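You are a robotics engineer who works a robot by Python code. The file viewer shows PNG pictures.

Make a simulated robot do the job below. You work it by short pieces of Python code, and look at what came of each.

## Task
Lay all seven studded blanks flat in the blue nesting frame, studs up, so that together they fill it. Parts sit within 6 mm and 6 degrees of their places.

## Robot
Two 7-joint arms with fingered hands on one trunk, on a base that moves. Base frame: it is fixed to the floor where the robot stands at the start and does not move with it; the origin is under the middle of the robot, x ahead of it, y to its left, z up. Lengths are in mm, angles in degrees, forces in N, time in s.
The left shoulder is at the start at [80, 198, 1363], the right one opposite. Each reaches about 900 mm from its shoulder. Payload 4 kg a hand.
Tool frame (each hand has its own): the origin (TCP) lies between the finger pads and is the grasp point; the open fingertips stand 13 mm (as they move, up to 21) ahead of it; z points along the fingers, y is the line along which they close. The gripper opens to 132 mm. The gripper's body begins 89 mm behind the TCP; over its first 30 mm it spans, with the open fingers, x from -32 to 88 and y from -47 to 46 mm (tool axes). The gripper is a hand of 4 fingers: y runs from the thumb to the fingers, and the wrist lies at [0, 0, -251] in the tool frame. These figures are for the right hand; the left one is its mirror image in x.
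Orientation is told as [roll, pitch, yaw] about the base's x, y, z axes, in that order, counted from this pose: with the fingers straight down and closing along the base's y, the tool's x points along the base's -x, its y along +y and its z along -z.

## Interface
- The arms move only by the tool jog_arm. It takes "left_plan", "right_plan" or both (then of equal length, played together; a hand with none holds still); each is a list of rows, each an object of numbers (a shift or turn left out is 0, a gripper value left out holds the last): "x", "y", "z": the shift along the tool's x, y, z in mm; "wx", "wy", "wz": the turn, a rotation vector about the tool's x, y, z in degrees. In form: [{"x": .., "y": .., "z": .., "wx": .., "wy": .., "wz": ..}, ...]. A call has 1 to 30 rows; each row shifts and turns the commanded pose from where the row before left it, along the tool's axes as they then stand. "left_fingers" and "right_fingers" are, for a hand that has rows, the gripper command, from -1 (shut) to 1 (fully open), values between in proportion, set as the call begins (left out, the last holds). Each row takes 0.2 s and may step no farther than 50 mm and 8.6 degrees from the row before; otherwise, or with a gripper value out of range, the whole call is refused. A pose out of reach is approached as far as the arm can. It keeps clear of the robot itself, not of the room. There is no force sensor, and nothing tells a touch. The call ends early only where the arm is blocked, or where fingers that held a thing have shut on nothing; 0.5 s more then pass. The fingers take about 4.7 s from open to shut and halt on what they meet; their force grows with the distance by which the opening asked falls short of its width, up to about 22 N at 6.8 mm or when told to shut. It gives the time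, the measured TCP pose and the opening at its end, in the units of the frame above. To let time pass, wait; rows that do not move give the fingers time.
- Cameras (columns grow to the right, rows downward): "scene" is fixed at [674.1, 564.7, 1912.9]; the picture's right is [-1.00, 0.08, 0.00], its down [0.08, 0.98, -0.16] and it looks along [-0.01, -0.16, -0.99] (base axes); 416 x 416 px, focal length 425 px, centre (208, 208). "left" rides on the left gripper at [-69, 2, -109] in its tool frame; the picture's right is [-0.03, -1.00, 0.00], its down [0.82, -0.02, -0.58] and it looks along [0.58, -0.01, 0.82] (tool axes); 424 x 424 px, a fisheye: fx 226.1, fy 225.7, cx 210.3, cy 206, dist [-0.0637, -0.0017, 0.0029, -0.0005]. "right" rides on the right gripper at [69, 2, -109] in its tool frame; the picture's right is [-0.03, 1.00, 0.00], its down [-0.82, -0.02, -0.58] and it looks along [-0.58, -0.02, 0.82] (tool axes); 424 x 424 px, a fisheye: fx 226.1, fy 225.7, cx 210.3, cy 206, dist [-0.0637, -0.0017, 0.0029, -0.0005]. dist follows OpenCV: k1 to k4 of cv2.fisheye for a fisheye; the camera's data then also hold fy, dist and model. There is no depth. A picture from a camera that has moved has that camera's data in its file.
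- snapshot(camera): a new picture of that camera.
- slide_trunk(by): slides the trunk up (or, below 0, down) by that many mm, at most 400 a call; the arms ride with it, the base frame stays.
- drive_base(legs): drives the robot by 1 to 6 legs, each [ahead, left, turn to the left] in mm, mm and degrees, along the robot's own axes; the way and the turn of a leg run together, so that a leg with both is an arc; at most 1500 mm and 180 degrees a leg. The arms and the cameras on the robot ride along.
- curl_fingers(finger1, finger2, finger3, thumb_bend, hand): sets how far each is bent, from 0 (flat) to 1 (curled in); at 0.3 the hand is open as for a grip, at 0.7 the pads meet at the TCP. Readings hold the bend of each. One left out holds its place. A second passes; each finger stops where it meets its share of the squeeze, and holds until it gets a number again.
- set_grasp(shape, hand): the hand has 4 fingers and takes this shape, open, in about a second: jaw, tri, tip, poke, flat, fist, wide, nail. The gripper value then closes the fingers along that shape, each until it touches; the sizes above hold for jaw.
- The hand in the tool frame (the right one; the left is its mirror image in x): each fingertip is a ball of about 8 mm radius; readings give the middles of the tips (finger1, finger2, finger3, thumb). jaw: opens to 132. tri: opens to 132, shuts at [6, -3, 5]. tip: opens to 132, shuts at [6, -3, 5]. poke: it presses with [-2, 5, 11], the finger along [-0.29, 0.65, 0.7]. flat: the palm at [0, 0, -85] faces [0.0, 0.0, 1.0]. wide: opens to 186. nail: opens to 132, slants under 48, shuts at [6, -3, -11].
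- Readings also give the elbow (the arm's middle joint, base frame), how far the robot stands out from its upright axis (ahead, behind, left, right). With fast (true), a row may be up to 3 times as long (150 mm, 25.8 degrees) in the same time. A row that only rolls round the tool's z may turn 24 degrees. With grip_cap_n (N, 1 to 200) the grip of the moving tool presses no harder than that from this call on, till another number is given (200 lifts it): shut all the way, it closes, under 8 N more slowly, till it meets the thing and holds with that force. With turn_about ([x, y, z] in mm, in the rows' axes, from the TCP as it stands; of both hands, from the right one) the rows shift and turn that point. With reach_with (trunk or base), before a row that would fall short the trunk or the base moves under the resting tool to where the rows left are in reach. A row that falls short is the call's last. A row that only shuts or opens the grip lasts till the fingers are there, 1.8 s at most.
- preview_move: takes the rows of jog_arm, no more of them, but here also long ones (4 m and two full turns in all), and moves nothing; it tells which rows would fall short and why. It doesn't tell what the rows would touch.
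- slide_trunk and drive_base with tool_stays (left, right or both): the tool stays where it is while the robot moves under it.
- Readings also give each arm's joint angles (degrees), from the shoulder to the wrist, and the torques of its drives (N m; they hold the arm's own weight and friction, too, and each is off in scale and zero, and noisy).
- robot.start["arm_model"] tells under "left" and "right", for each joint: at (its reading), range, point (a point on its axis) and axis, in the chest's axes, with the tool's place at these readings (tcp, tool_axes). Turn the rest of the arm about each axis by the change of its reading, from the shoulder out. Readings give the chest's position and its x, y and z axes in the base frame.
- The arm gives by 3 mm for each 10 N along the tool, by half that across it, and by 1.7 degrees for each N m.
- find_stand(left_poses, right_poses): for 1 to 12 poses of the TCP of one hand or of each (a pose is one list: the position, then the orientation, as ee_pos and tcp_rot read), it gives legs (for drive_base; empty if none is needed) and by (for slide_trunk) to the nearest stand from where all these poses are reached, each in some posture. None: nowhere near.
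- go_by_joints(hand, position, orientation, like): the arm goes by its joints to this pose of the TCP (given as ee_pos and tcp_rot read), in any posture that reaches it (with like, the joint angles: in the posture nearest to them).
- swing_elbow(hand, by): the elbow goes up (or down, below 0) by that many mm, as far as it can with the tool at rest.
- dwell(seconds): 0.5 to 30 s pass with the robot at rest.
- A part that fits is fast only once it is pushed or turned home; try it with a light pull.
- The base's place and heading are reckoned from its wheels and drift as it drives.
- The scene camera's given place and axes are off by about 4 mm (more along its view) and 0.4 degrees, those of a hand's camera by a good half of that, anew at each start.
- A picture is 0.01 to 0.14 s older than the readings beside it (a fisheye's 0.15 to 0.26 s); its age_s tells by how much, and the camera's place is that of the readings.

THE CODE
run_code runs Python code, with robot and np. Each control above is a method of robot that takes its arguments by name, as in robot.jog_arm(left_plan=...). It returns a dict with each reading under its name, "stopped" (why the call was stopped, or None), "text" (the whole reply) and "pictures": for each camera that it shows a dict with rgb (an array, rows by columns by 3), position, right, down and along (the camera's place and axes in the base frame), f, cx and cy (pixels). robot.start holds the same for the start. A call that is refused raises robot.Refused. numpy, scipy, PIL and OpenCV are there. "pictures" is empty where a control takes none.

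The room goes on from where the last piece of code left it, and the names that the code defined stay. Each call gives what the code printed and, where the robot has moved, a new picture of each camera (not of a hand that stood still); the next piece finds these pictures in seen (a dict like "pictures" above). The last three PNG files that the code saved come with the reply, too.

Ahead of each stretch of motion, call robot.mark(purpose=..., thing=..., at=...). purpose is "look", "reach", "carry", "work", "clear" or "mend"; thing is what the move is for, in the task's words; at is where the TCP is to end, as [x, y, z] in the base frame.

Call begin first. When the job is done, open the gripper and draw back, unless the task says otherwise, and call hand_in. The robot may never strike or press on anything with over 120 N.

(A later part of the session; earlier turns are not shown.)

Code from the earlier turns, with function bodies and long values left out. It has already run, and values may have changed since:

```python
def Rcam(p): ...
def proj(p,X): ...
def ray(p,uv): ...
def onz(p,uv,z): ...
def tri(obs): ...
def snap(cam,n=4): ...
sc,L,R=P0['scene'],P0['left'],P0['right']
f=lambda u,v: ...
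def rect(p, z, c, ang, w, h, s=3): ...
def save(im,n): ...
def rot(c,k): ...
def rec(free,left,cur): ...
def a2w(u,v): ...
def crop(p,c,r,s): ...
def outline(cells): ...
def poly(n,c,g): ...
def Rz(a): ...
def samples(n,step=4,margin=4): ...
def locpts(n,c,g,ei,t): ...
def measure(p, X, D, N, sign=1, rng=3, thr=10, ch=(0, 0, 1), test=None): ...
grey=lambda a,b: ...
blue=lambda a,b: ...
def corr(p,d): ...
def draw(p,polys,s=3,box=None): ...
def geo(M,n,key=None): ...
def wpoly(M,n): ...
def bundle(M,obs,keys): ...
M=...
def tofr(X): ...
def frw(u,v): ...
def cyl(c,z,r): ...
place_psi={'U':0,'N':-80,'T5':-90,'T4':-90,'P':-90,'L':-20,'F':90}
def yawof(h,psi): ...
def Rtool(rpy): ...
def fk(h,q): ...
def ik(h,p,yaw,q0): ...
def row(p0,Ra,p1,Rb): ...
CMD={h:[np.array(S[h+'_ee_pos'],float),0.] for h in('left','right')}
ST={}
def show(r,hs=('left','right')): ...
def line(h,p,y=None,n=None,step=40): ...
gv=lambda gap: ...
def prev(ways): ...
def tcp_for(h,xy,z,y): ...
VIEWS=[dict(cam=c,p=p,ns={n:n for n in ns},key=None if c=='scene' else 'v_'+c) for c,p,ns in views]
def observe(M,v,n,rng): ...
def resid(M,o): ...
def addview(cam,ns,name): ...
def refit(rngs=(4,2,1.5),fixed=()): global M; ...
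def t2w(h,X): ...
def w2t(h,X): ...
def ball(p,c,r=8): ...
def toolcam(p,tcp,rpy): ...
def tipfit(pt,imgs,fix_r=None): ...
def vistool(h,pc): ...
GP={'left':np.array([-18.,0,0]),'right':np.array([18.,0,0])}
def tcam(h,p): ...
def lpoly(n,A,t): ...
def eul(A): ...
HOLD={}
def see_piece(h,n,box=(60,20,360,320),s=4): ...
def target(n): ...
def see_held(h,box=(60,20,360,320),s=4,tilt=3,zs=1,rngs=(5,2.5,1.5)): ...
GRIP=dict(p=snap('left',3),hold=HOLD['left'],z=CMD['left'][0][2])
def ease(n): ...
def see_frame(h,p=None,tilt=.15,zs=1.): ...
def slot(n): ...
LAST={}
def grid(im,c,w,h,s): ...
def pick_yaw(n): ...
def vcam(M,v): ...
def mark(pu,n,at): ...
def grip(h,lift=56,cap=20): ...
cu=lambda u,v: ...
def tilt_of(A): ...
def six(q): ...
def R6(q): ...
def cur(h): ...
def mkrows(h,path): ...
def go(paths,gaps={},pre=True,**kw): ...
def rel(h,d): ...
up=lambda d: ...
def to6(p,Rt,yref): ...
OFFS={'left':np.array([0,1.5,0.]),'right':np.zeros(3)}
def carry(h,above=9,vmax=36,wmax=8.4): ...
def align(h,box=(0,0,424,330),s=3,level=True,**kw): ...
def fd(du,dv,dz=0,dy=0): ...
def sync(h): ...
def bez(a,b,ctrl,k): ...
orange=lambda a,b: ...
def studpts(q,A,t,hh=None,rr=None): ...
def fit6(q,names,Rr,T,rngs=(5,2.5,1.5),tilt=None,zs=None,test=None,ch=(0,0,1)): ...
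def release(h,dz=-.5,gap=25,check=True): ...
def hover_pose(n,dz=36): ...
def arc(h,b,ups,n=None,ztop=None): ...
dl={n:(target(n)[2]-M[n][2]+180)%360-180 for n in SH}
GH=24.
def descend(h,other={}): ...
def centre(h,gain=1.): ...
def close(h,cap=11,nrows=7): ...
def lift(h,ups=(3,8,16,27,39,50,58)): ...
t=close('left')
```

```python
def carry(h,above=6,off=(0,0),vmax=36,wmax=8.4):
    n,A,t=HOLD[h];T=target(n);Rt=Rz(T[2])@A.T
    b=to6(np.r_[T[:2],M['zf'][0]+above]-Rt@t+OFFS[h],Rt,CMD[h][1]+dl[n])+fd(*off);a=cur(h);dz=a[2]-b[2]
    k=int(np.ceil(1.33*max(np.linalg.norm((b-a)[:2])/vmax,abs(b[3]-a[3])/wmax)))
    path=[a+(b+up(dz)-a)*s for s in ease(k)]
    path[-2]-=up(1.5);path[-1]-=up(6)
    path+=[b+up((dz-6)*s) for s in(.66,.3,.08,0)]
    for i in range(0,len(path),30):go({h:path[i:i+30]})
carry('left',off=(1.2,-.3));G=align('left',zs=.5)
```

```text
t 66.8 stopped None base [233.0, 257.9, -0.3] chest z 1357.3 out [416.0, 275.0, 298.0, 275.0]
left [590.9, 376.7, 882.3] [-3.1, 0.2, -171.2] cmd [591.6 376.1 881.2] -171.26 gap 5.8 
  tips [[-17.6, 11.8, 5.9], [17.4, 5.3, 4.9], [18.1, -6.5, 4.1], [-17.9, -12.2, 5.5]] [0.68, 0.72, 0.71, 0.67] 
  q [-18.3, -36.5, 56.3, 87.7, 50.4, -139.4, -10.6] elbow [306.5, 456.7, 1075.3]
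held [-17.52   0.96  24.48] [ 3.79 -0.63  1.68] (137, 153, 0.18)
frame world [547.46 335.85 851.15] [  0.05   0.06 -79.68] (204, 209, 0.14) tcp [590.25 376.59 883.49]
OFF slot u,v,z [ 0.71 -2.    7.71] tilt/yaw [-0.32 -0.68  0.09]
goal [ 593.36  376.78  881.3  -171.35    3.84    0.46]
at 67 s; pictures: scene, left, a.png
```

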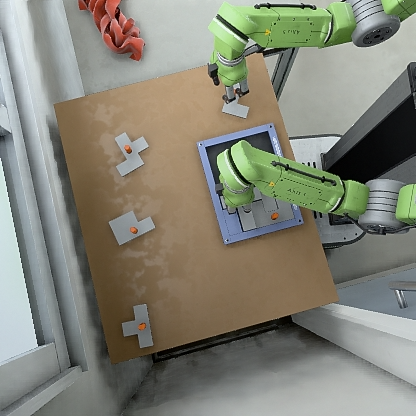

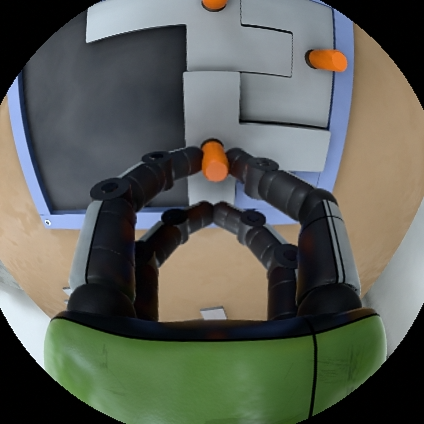

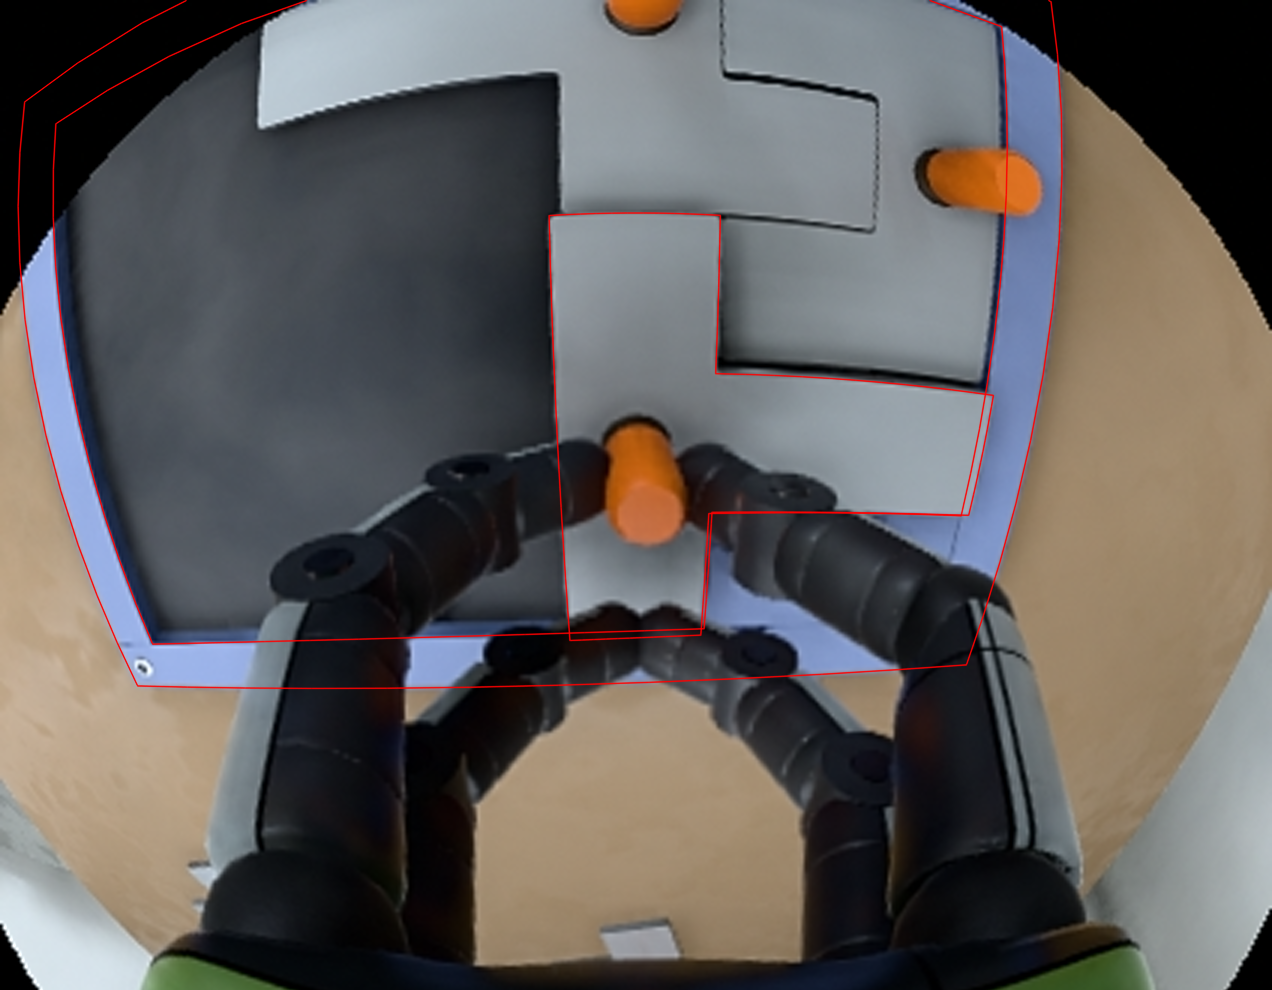

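```python
g=G+fd(1.0,-.4,-2.7)
go({'left':[g,g,g]});G=align('left',zs=.5,level=False)
```

```text
t 68.0 stopped None base [233.0, 257.9, -0.3] chest z 1357.3 out [417.0, 275.0, 299.0, 275.0]
left [592.6, 376.9, 879.7] [-3.6, 0.3, -171.4] cmd [593.1 375.7 878.6] -171.35 gap 5.8 
  tips [[-17.6, 11.8, 5.9], [17.4, 5.3, 4.9], [18.1, -6.5, 4.1], [-17.9, -12.2, 5.5]] [0.68, 0.72, 0.71, 0.67] 
  q [-18.6, -36.0, 55.7, 87.3, 49.5, -138.9, -10.8] elbow [305.4, 455.8, 1076.8]
held [-17.67   0.98  24.45] [ 3.84 -1.07  1.78] (150, 155, 0.15)
frame world [546.68 335.96 850.27] [  0.    -0.1  -79.64] (206, 210, 0.13) tcp [590.78 376.43 880.3 ]
OFF slot u,v,z [ 1.05 -0.84  5.5 ] tilt/yaw [-0.57 -0.14  0.09]
goal [ 593.79  376.89  878.6  -171.44    3.84    0.46]
at 68 s; pictures: scene, a.png
```

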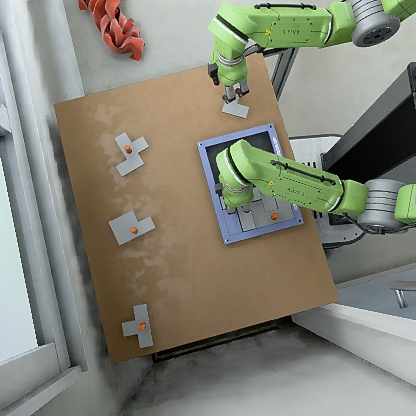

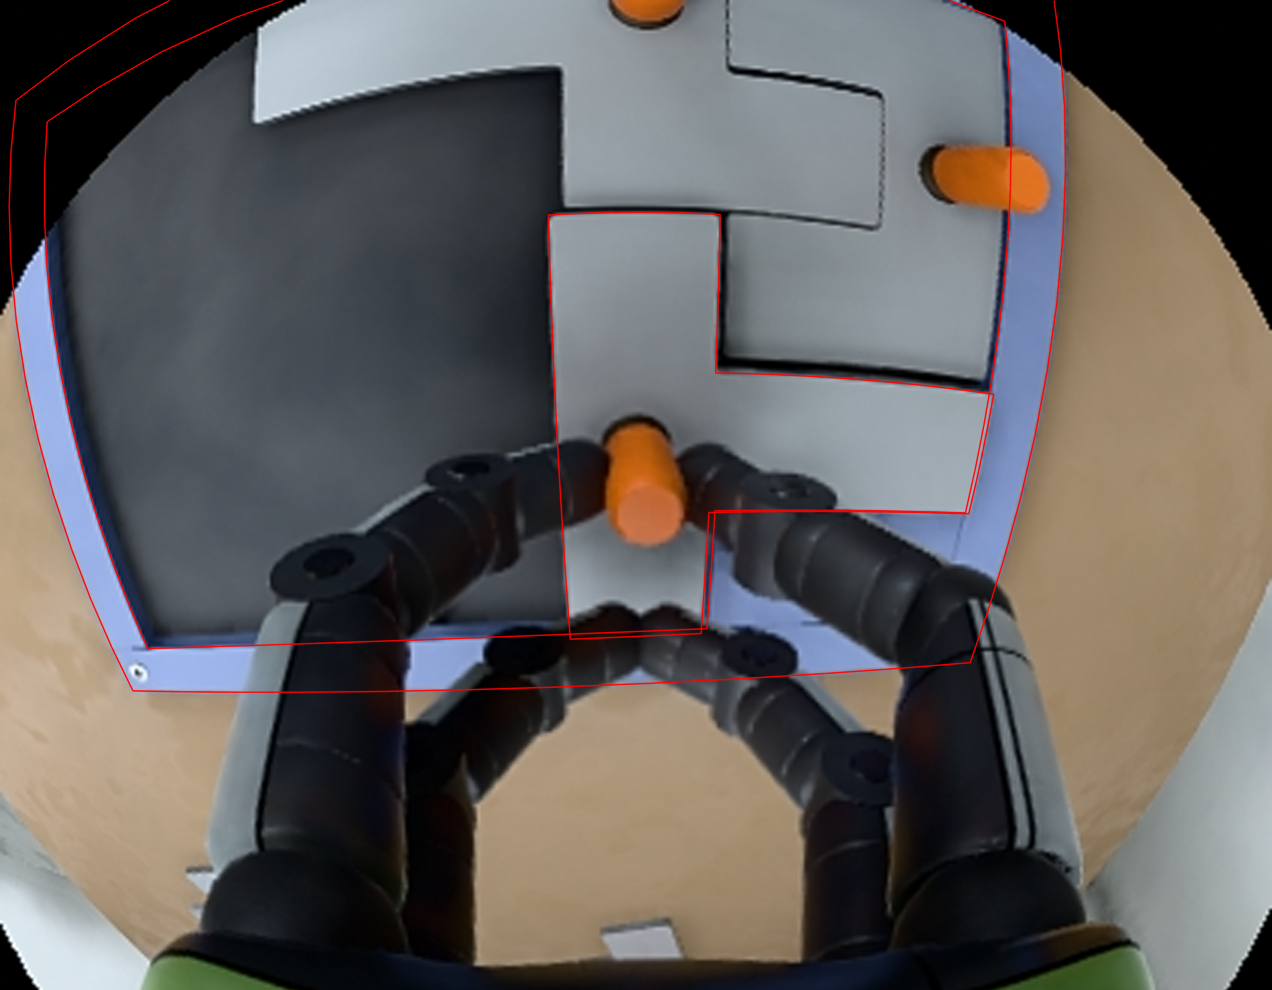

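```python
a=cur('left')
go({'left':[a+up(-d) for d in(2,4.3,6)]});G=align('left',zs=.5,level=False)
```

```text
t 69.0 stopped None base [233.0, 257.9, -0.3] chest z 1357.3 out [418.0, 275.0, 298.0, 275.0]
left [592.9, 377.5, 873.2] [-3.8, 0.3, -171.3] cmd [593.1 375.7 872.6] -171.35 gap 5.8 
  tips [[-17.6, 11.8, 5.9], [17.4, 5.3, 4.9], [18.1, -6.5, 4.1], [-17.9, -12.2, 5.5]] [0.68, 0.72, 0.71, 0.67] 
  q [-18.6, -35.4, 54.6, 87.2, 48.6, -137.6, -11.7] elbow [303.5, 456.2, 1073.2]
held [-17.66   1.01  24.47] [ 3.79 -1.1   1.8 ] (160, 161, 0.14)
frame world [546.69 335.84 851.65] [ -0.02  -0.1  -79.65] (219, 222, 0.14) tcp [590.88 377.33 875.91]
OFF slot u,v,z [ 0.05 -0.6  -0.24] tilt/yaw [-0.66 -0.    0.2 ]
goal [ 593.74  375.83  872.6  -171.55    3.84    0.46]
at 69 s; pictures: scene, left, a.png
```

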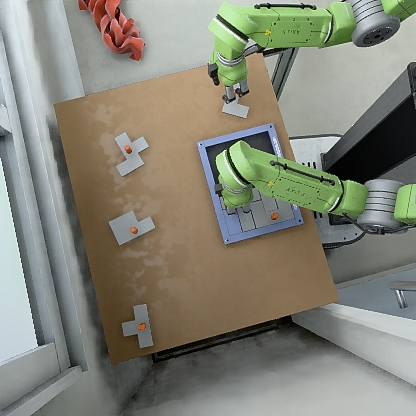

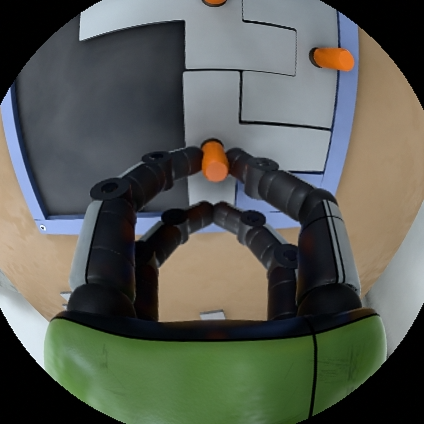

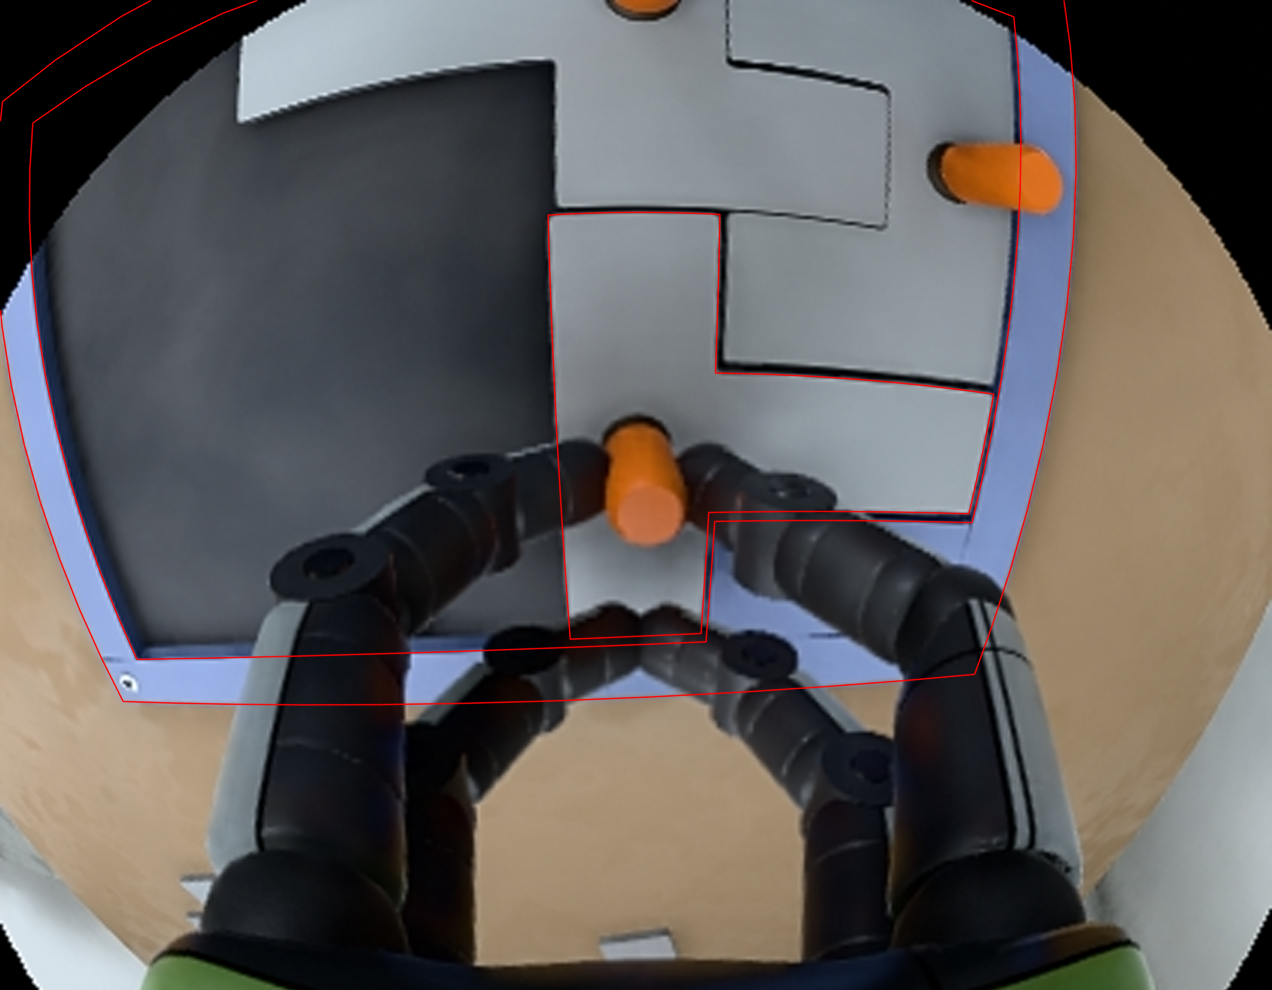

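```python
a=cur('left');go({'left':[a+fd(-.9,.2,-.7),a+fd(-.9,.2,-1.6)]})
release('left',dz=0)
assert np.abs(LAST['ang'][:2]).max()<2
place_psi['T4']=-45
b=hover_pose('T4');mark('reach','T4',b-up(36))
go({'left':arc('left',b,[9,24,40],ztop=924)});A,t=see_piece('left','T4')
```

```text
t 69.8 stopped None base [233.1, 257.9, -0.3] chest z 1357.3 out [418.0, 275.0, 298.0, 275.0]
left [592.9, 376.9, 872.3] [-3.7, 0.4, -171.3] cmd [593.2 376.6 871. ] -171.35 gap 5.8 
  tips [[-17.6, 11.8, 5.9], [17.4, 5.3, 4.9], [18.1, -6.5, 4.1], [-17.9, -12.2, 5.5]] [0.68, 0.72, 0.71, 0.67] 
  q [-18.6, -35.3, 54.4, 87.2, 48.4, -137.3, -11.9] elbow [303.5, 456.2, 1073.2]
t 71.6 stopped None base [233.0, 257.9, -0.3] chest z 1357.3 out [416.0, 275.0, 298.0, 275.0]
left [592.0, 377.2, 873.0] [-3.6, 0.6, -171.4] cmd [593.2 376.6 871. ] -171.35 gap 23.9 
  tips [[-18.8, 20.4, 4.9], [17.5, 20.4, 4.9], [18.6, -19.9, 4.7], [-18.1, -20.8, 5.9]] [0.62, 0.63, 0.63, 0.63] 
  q [-18.7, -35.4, 53.9, 87.7, 47.8, -136.6, -12.3] elbow [304.2, 458.4, 1073.5]
held [-17.66   0.78  22.82] [ 3.58 -1.05  1.79] (176, 178, 0.14)
frame world [546.02 335.56 852.03] [ -0.04  -0.09 -79.64] (211, 217, 0.13) tcp [590.34 377.18 873.32]
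OFF slot u,v,z [-0.12 -0.31 -1.65] tilt/yaw [-0.24  0.1   0.17]
goal [ 593.51  376.53  870.99 -171.52    3.84    0.46]
t 76.1 stopped stopped in row 15 (left hand): the arm was blocked; the commanded pose is now the measured one base [233.1, 258.0, -0.3] chest z 1357.3 out [667.0, 275.0, 479.0, 275.0]
left [834.1, 678.2, 911.7] [-0.1, -0.4, -129.6] cmd [850.2 683.6 903.1] -128.85 gap 23.9 
  tips [[-18.8, 20.4, 4.9], [17.5, 20.4, 4.9], [18.6, -19.9, 4.7], [-18.1, -20.8, 5.9]] [0.62, 0.63, 0.63, 0.63] 
  q [23.1, 34.9, 27.2, 33.0, 39.8, -117.5, -23.3] elbow [552.8, 558.7, 1171.8]
Traceback (most recent call last):
  File "code59", line 7, in <module>
    go({'left':arc('left',b,[9,24,40],ztop=924)});A,t=see_piece('left','T4')
    ~~^^^^^^^^^^^^^^^^^^^^^^^^^^^^^^^^^^^^^^^^^^^
  File "code37", line 20, in go
    if r['stopped']: raise RuntimeError(r['stopped'])
                     ^^^^^^^^^^^^^^^^^^^^^^^^^^^^^^^^
RuntimeError: stopped in row 15 (left hand): the arm was blocked; the commanded pose is now the measured one
at 76 s; pictures: scene, left, a.png
```

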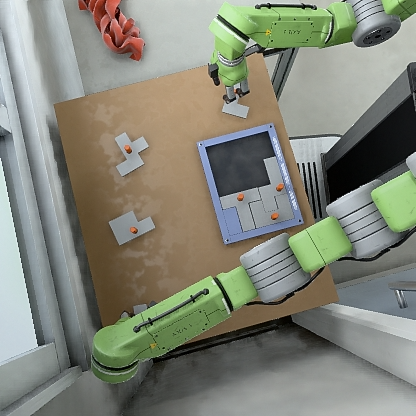

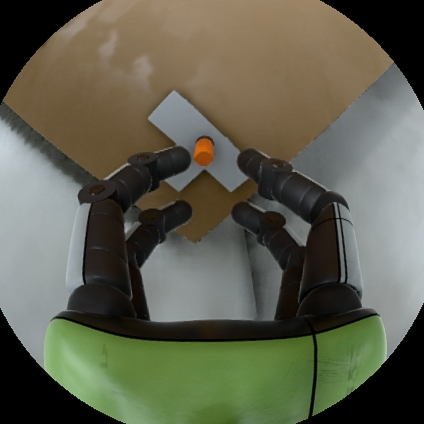

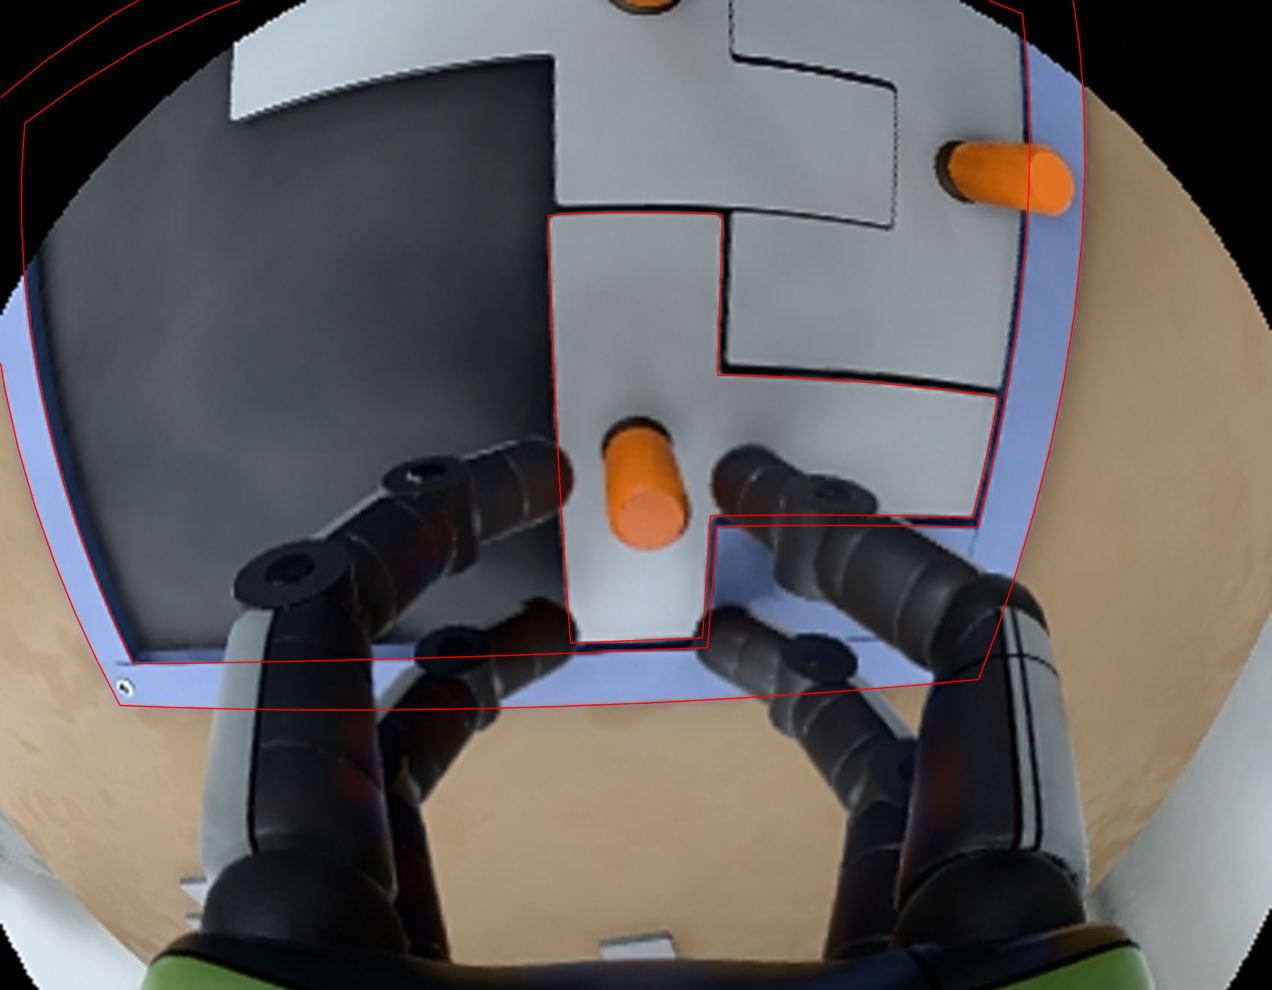

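```python
print(ST['text']);sync('left')
s1=snap('scene',4);A,t=see_piece('left','T4',box=(0,0,424,424),s=3)
save(np.hstack([crop(sc,(100,316),100,3.6),crop(s1,(100,316),100,3.6)]),'b.png')
scc=vcam(M,VIEWS[0])
for uv in[(88,370),(79,367),(54,343),(62,372),(30,150),(10,60)]:
    print(uv,[(z,tofr(onz(scc,uv,z)).round()) for z in(900,1000,1100,1200)])
print(tofr(CMD['left'][0]))
l1=snap('left',3);save(np.clip(draw(l1,[]).astype(float)*1.4,0,255),'c.png')
```

```text
time: 76.1
left_ee_pos: [834.1, 678.2, 911.7]
left_tcp_rot: [-0.1, -0.4, -129.6]
left_finger_gap: 23.9
left_shape: tri
left_bend: [0.62, 0.63, 0.63, 0.63]
left_fingertips: [[-18.8, 20.4, 4.9], [17.5, 20.4, 4.9], [18.6, -19.9, 4.7], [-18.1, -20.8, 5.9]]
left_joint angles: [23.1, 34.9, 27.2, 33.0, 39.8, -117.5, -23.3]
left_joint torques: [0.47, 18.98, 11.48, 4.61, -0.18, 0.3, -0.18]
left_elbow: [552.8, 558.7, 1171.8]
right_ee_pos: [583.7, 97.4, 908.4]
right_tcp_rot: [0.3, 0.0, 23.5]
right_finger_gap: 28.5
right_shape: tri
right_bend: [0.61, 0.61, 0.61, 0.61]
right_fingertips: [[17.4, 22.7, 5.9], [-17.6, 21.9, 6.4], [-18.1, -22.2, 5.8], [17.7, -22.9, 4.9]]
right_joint angles: [-7.4, -47.1, 67.7, 87.7, 127.2, 138.8, 21.0]
right_joint torques: [-0.03, 3.97, 10.3, 6.62, 0.03, 0.08, 0.08]
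right_elbow: [284.3, 56.5, 1098.0]
left joints allow a turn about the tool's z of: [150.0, -200.0]
trunk travel left (down, up): [-767.0, 73.0]
robot x, y, heading: [233.1, 258.0, -0.3]
stands out: [667.0, 275.0, 479.0, 275.0]
chest position: [234.3, 256.9, 1357.3]
chest axes: [[1.0, 0.002, -0.0012], [-0.002, 1.0, -0.0004], [0.0012, 0.0004, 1.0]]
stopped in row 15 (left hand): the arm was blocked; the commanded pose is now the measured one
left [ 834.1  678.2  911.7 -129.6    0.1   -0.4]
blank in tool [-5.53  6.46 68.08] [ 0.37  0.44 46.02] (132, 136, 0.09) world [834.91 666.83 844.27] [  0.02   0.02 -83.43] tcp [833.78 675.76 912.28]
(88, 370) [(900, array([-340.,  481.])), (1000, array([-327.,  450.])), (1100, array([-314.,  418.])), (1200, array([-301.,  387.]))]
(79, 367) [(900, array([-329.,  499.])), (1000, array([-317.,  466.])), (1100, array([-305.,  433.])), (1200, array([-293.,  400.]))]
(54, 343) [(900, array([-262.,  544.])), (1000, array([-257.,  506.])), (1100, array([-252.,  469.])), (1200, array([-246.,  431.]))]
(62, 372) [(900, array([-329.,  539.])), (1000, array([-317.,  502.])), (1100, array([-306.,  465.])), (1200, array([-294.,  428.]))]
(30, 150) [(900, array([204., 509.])), (1000, array([163., 475.])), (1100, array([123., 441.])), (1200, array([ 82., 407.]))]
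(10, 60) [(900, array([452., 513.])), (1000, array([387., 479.])), (1100, array([322., 444.])), (1200, array([257., 410.]))]
[-290.11353621  343.83733423]
at 76 s; pictures: a.png, b.png, c.png
```

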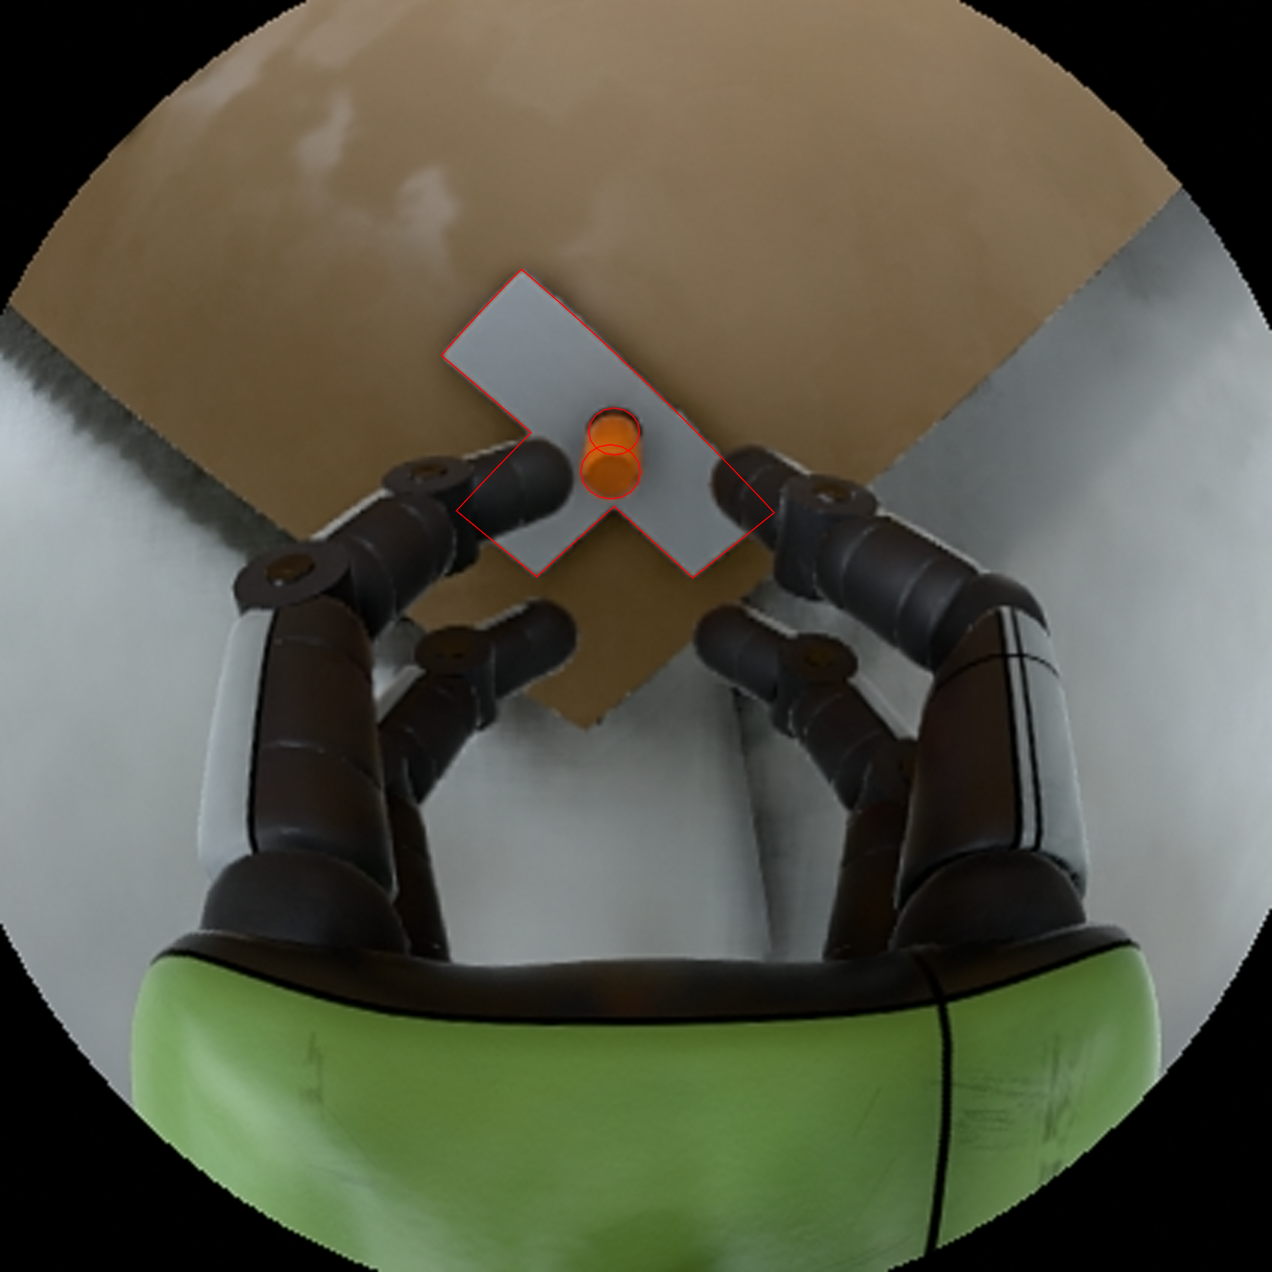

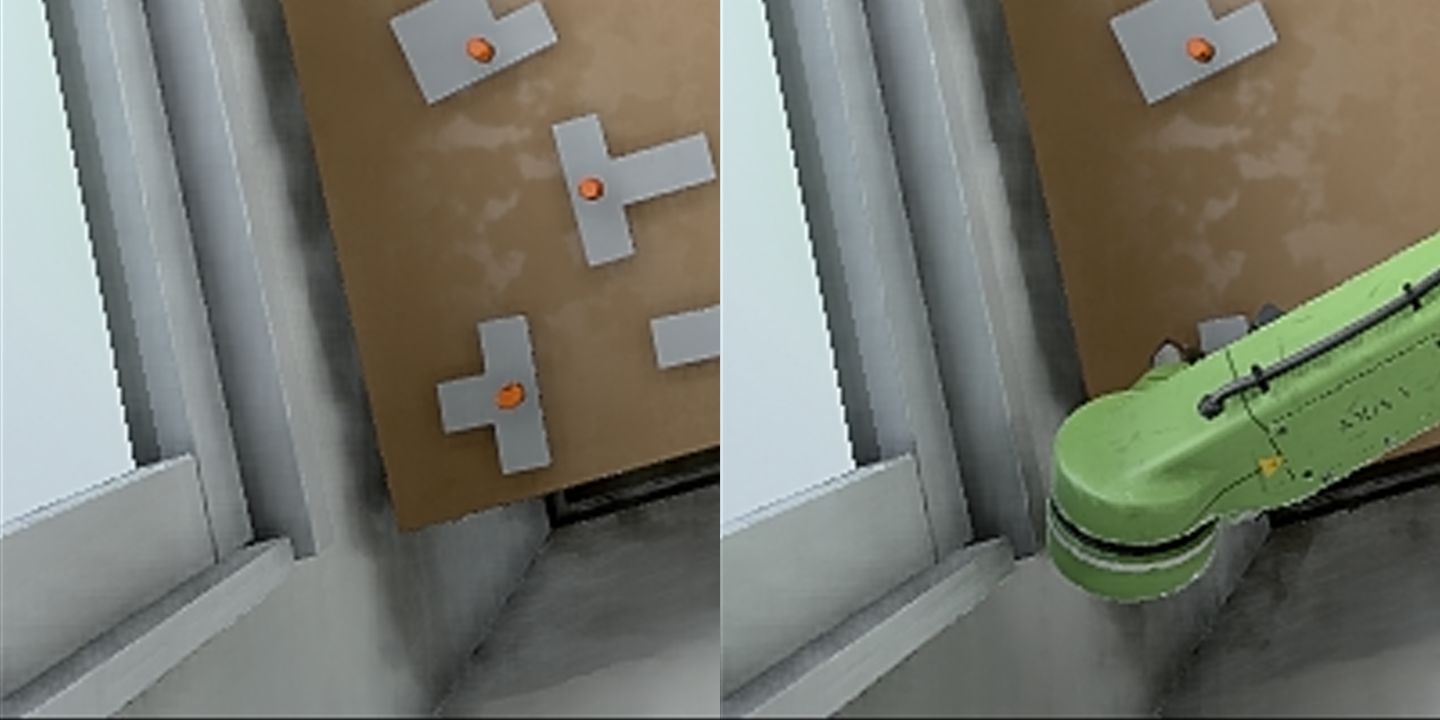

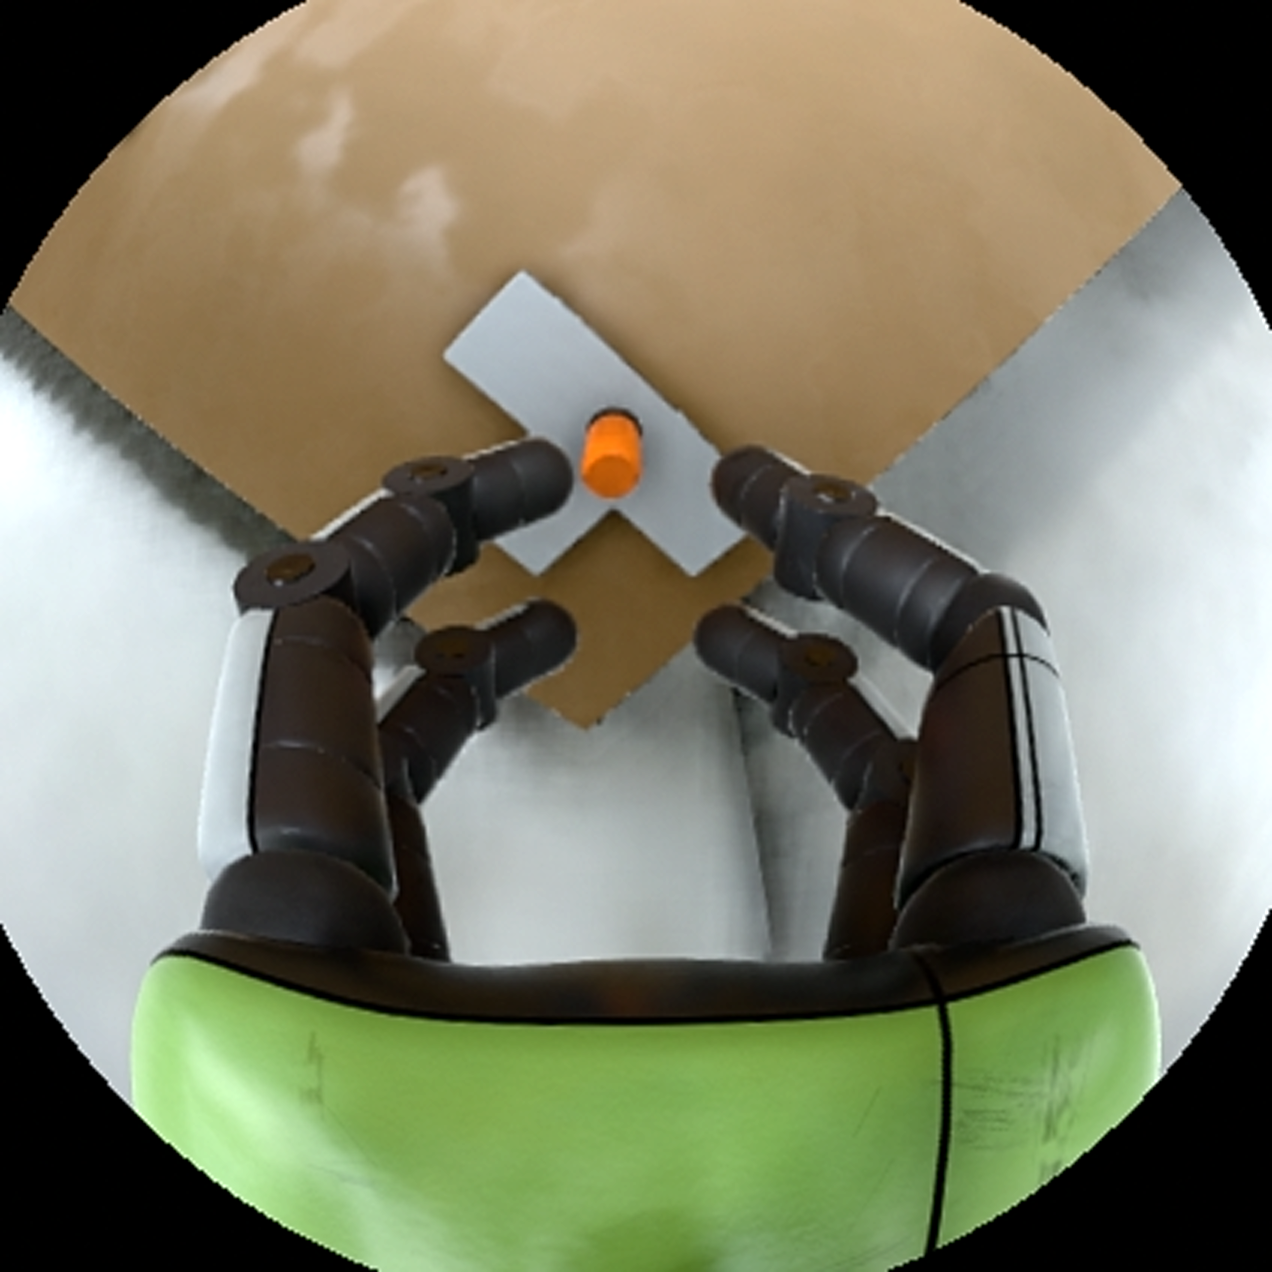

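```python
def gerr(h):
    n,A,t=HOLD[h];return A@[0,0,GH-5]+t-GP[h]-[0,0,5]
def grasp_pose(h,yaw=None,tilt=None):
    c=cur(h);P=c[:3]+R6(c)@(gerr(h)+GP[h]+[0,0,5]);q=c.copy()
    if yaw is not None:q[3]=yaw
    if tilt is not None:q[4:]=tilt
    q[:3]=P-R6(q)@(GP[h]+[0,0,5]);return q
def lev_err(h):
    c=cur(h);return Rtool([0,0,c[3]]).T@R6(c)@gerr(h)
h='left';g=grasp_pose(h,tilt=(0,14));a=cur(h);b=g+up(34);print(g.round(1),'wrist',tofr(g[:3]+R6(g)@[0,0,-251]))
mark('mend','T4',g)
path=[a+(b-a)*[s,s,s*s,s,s,s] for s in ease(5)]
go({h:path});A,t=see_piece(h,'T4');print(lev_err(h))
```

```text
[ 845.1  681.5  871.7 -129.6    0.    14. ] wrist [-252.14572946  308.8822054 ]
t 77.6 stopped None base [233.0, 257.9, -0.3] chest z 1356.9 out [672.0, 275.0, 475.0, 275.0]
left [847.3, 681.7, 906.6] [0.1, 13.8, -129.6] cmd [845.1 681.5 905.7] -129.6 gap 23.9 
  tips [[-18.8, 20.4, 4.9], [17.5, 20.4, 4.9], [18.6, -19.9, 4.7], [-18.1, -20.8, 5.9]] [0.62, 0.63, 0.63, 0.63] 
  q [19.9, 21.9, 31.4, 47.6, 27.6, -107.7, -25.8] elbow [517.9, 529.7, 1129.8]
blank in tool [-25.81   1.18  58.14] [-10.02  -9.3   46.82] (134, 136, 0.1) world [839.68 670.09 843.85] [  0.04   0.04 -83.49] tcp [845.81 679.69 906.44]
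[ 4.48249515  1.23624138 34.61813752]
at 78 s; pictures: scene, left, a.png
```

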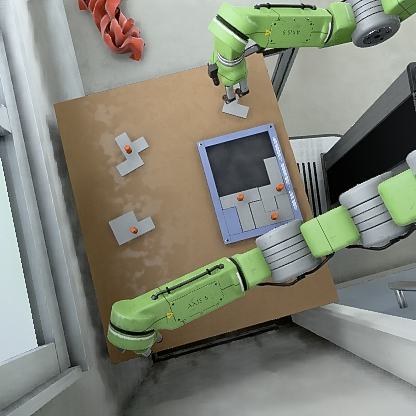

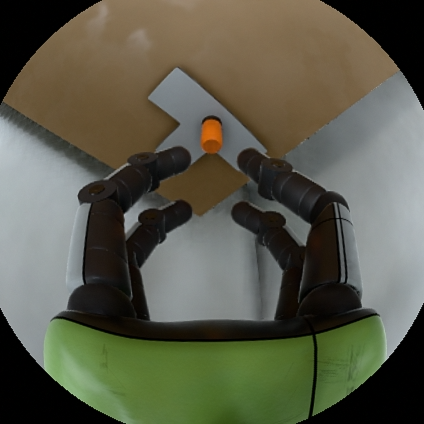

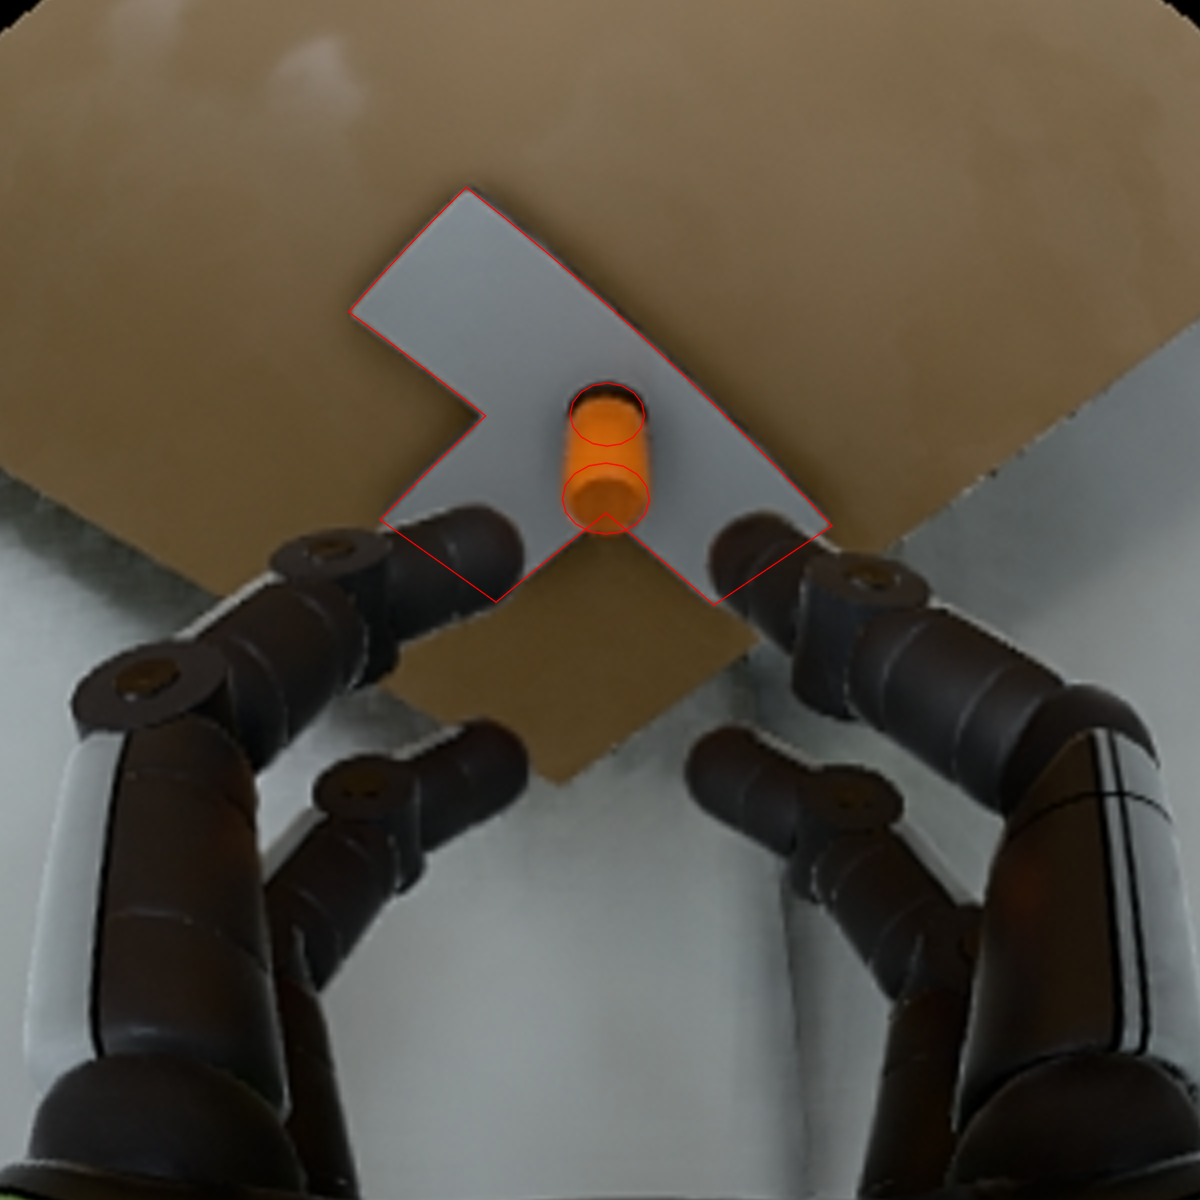

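```python
def descend(h):
    n=HOLD[h][0];g=grasp_pose(h);a=cur(h);mark('reach',n,g)
    go({h:[a+(g-a)*[u,u,w,u,u,u] for u,w in[(.7,.28),(1,.65),(1,.92),(1,1)]]});see_piece(h,n);e=lev_err(h);print('err',e.round(2));return e
def centre(h,gain=.9):
    c=cur(h);c[:3]+=Rtool([0,0,c[3]])@(lev_err(h)*[gain,.8,.6]);go({h:[c,c]});see_piece(h,HOLD[h][0]);e=lev_err(h);print('err',e.round(2));return e
def close(h,cap=11,nrows=7):
    c=cur(h);c[:3]+=Rtool([0,0,c[3]])@(lev_err(h)*[.9,.5,0])
    go({h:[c]*nrows},{h:0},grip_cap_n=cap);see_piece(h,HOLD[h][0]);e=lev_err(h);print('err',e.round(2));return e
e=descend('left')
```

```text
t 79.0 stopped None base [233.1, 257.9, -0.3] chest z 1356.9 out [676.0, 275.0, 477.0, 275.0]
left [851.0, 684.0, 870.9] [0.1, 13.7, -129.4] cmd [848.9 684.1 871.1] -129.6 gap 23.9 
  tips [[-18.8, 20.4, 4.9], [17.5, 20.4, 4.9], [18.6, -19.9, 4.7], [-18.1, -20.8, 5.9]] [0.62, 0.63, 0.63, 0.63] 
  q [20.0, 24.6, 26.0, 44.5, 23.9, -99.9, -28.8] elbow [522.0, 531.9, 1126.4]
blank in tool [-22.8   -0.3   22.35] [-10.12  -9.31  46.78] (81, 84, 0.14) world [838.82 667.74 844.63] [ -0.02  -0.01 -83.52] tcp [849.69 680.63 871.74]
err [-1.23 -0.22 -0.84]
at 79 s; pictures: scene, left, a.png
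```

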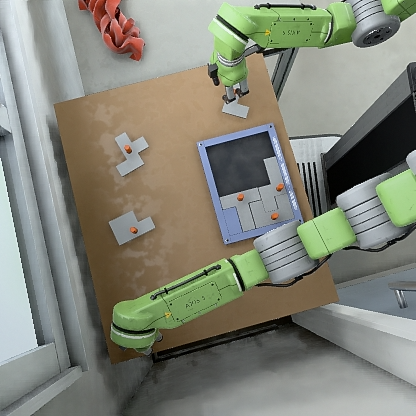

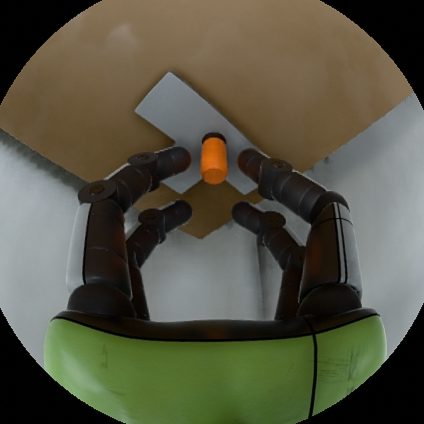

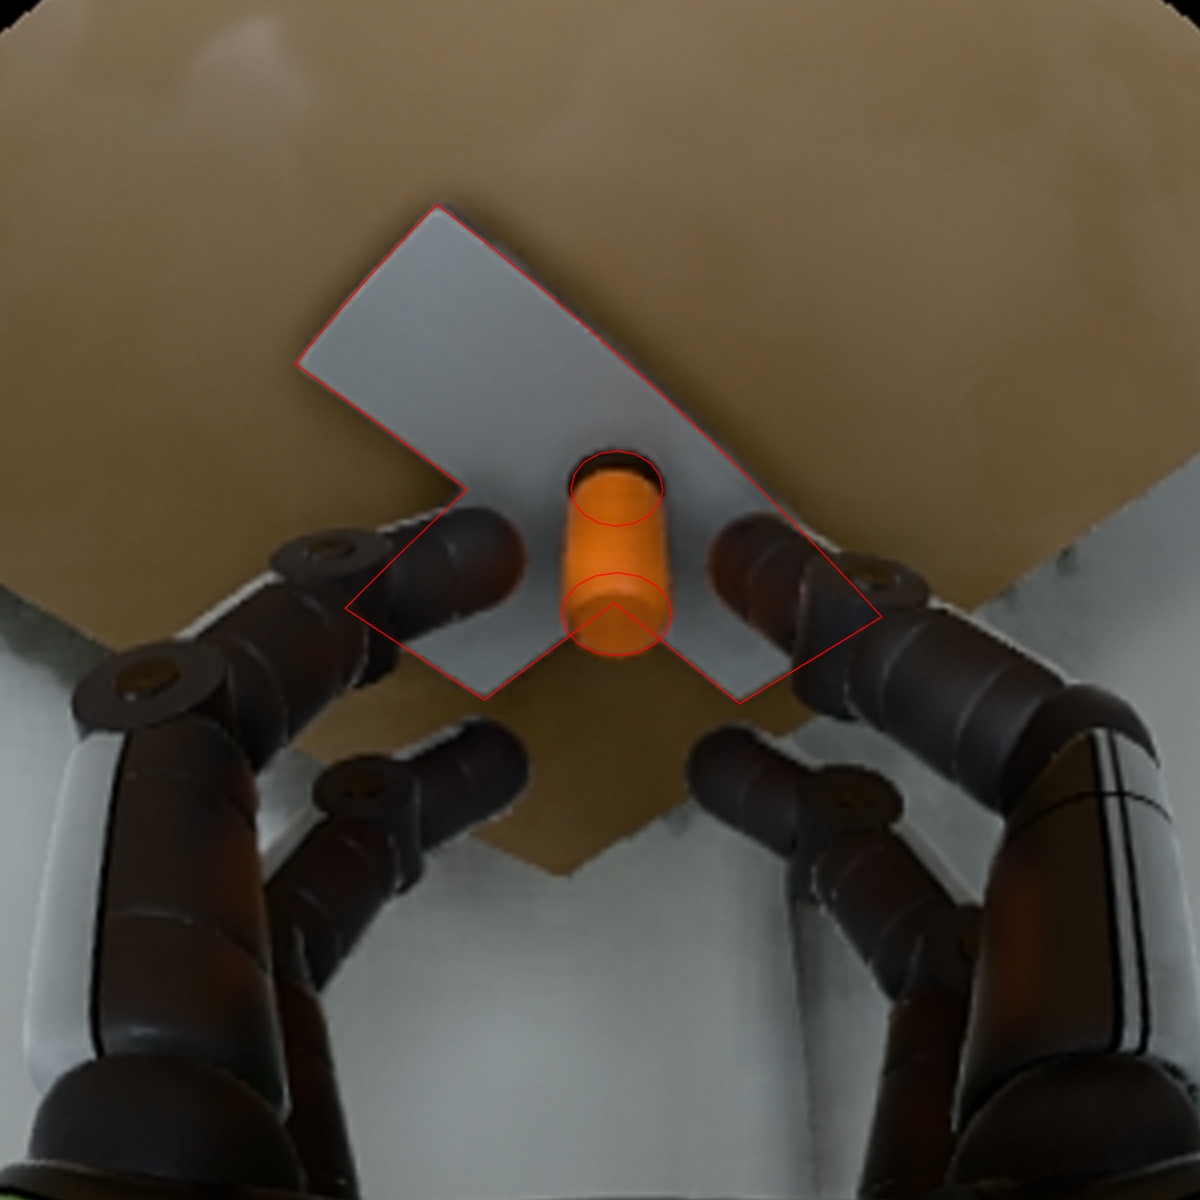

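```python
grey=lambda a,b:(a[:,2]>78)&(a[:,0]-a[:,2]<25)&(b[:,0]-b[:,2]<110)
see_piece('left','T4');e=lev_err('left');print(e)
if abs(e[0])>.7:e=centre('left',1.0)
if abs(e[0])<.9:e=close('left')
```

```text
blank in tool [-22.82  -0.21  22.7 ] [-10.14  -9.4   46.8 ] (112, 120, 0.13) world [838.92 667.74 844.29] [ -0.04  -0.1  -83.52] tcp [849.69 680.63 871.74]
[-1.14377934 -0.15076526 -0.49265187]
t 79.5 stopped None base [233.0, 257.9, -0.3] chest z 1356.9 out [675.0, 275.0, 476.0, 275.0]
left [849.4, 682.7, 873.0] [0.3, 13.8, -129.6] cmd [848.1 683.3 871.4] -129.6 gap 23.9 
  tips [[-18.8, 20.4, 4.9], [17.5, 20.4, 4.9], [18.6, -19.9, 4.7], [-18.1, -20.8, 5.9]] [0.62, 0.63, 0.63, 0.63] 
  q [19.9, 24.0, 26.6, 44.9, 24.1, -100.4, -28.5] elbow [515.7, 531.8, 1125.7]
blank in tool [-22.66  -0.04  23.11] [-10.18  -9.44  46.78] (113, 119, 0.14) world [837.39 667.11 845.79] [ -0.04  -0.09 -83.66] tcp [847.87 679.89 873.63]
err [-0.88  0.02 -0.13]
t 82.1 stopped None base [233.1, 257.9, -0.3] chest z 1356.9 out [667.0, 275.0, 470.0, 275.0]
left [850.2, 680.8, 872.0] [0.2, 13.8, -129.6] cmd [847.6 682.7 871.4] -129.6 gap 4.3 
  tips [[-17.7, 13.1, 5.1], [18.0, 5.3, 4.0], [18.1, -4.3, 4.7], [-18.8, -11.3, 5.8]] [0.67, 0.71, 0.71, 0.68] 
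  q [19.9, 23.9, 26.5, 44.9, 24.1, -100.3, -28.5] elbow [515.7, 531.8, 1125.7]
blank in tool [-20.83   0.69  24.04] [-10.21  -9.37  47.26] (103, 113, 0.14) world [839.22 667.95 844.34] [ -0.07  -0.02 -83.07] tcp [847.89 679.63 872.64]
err [1.12 0.73 0.33]
at 82 s; pictures: scene, left, a.png
```

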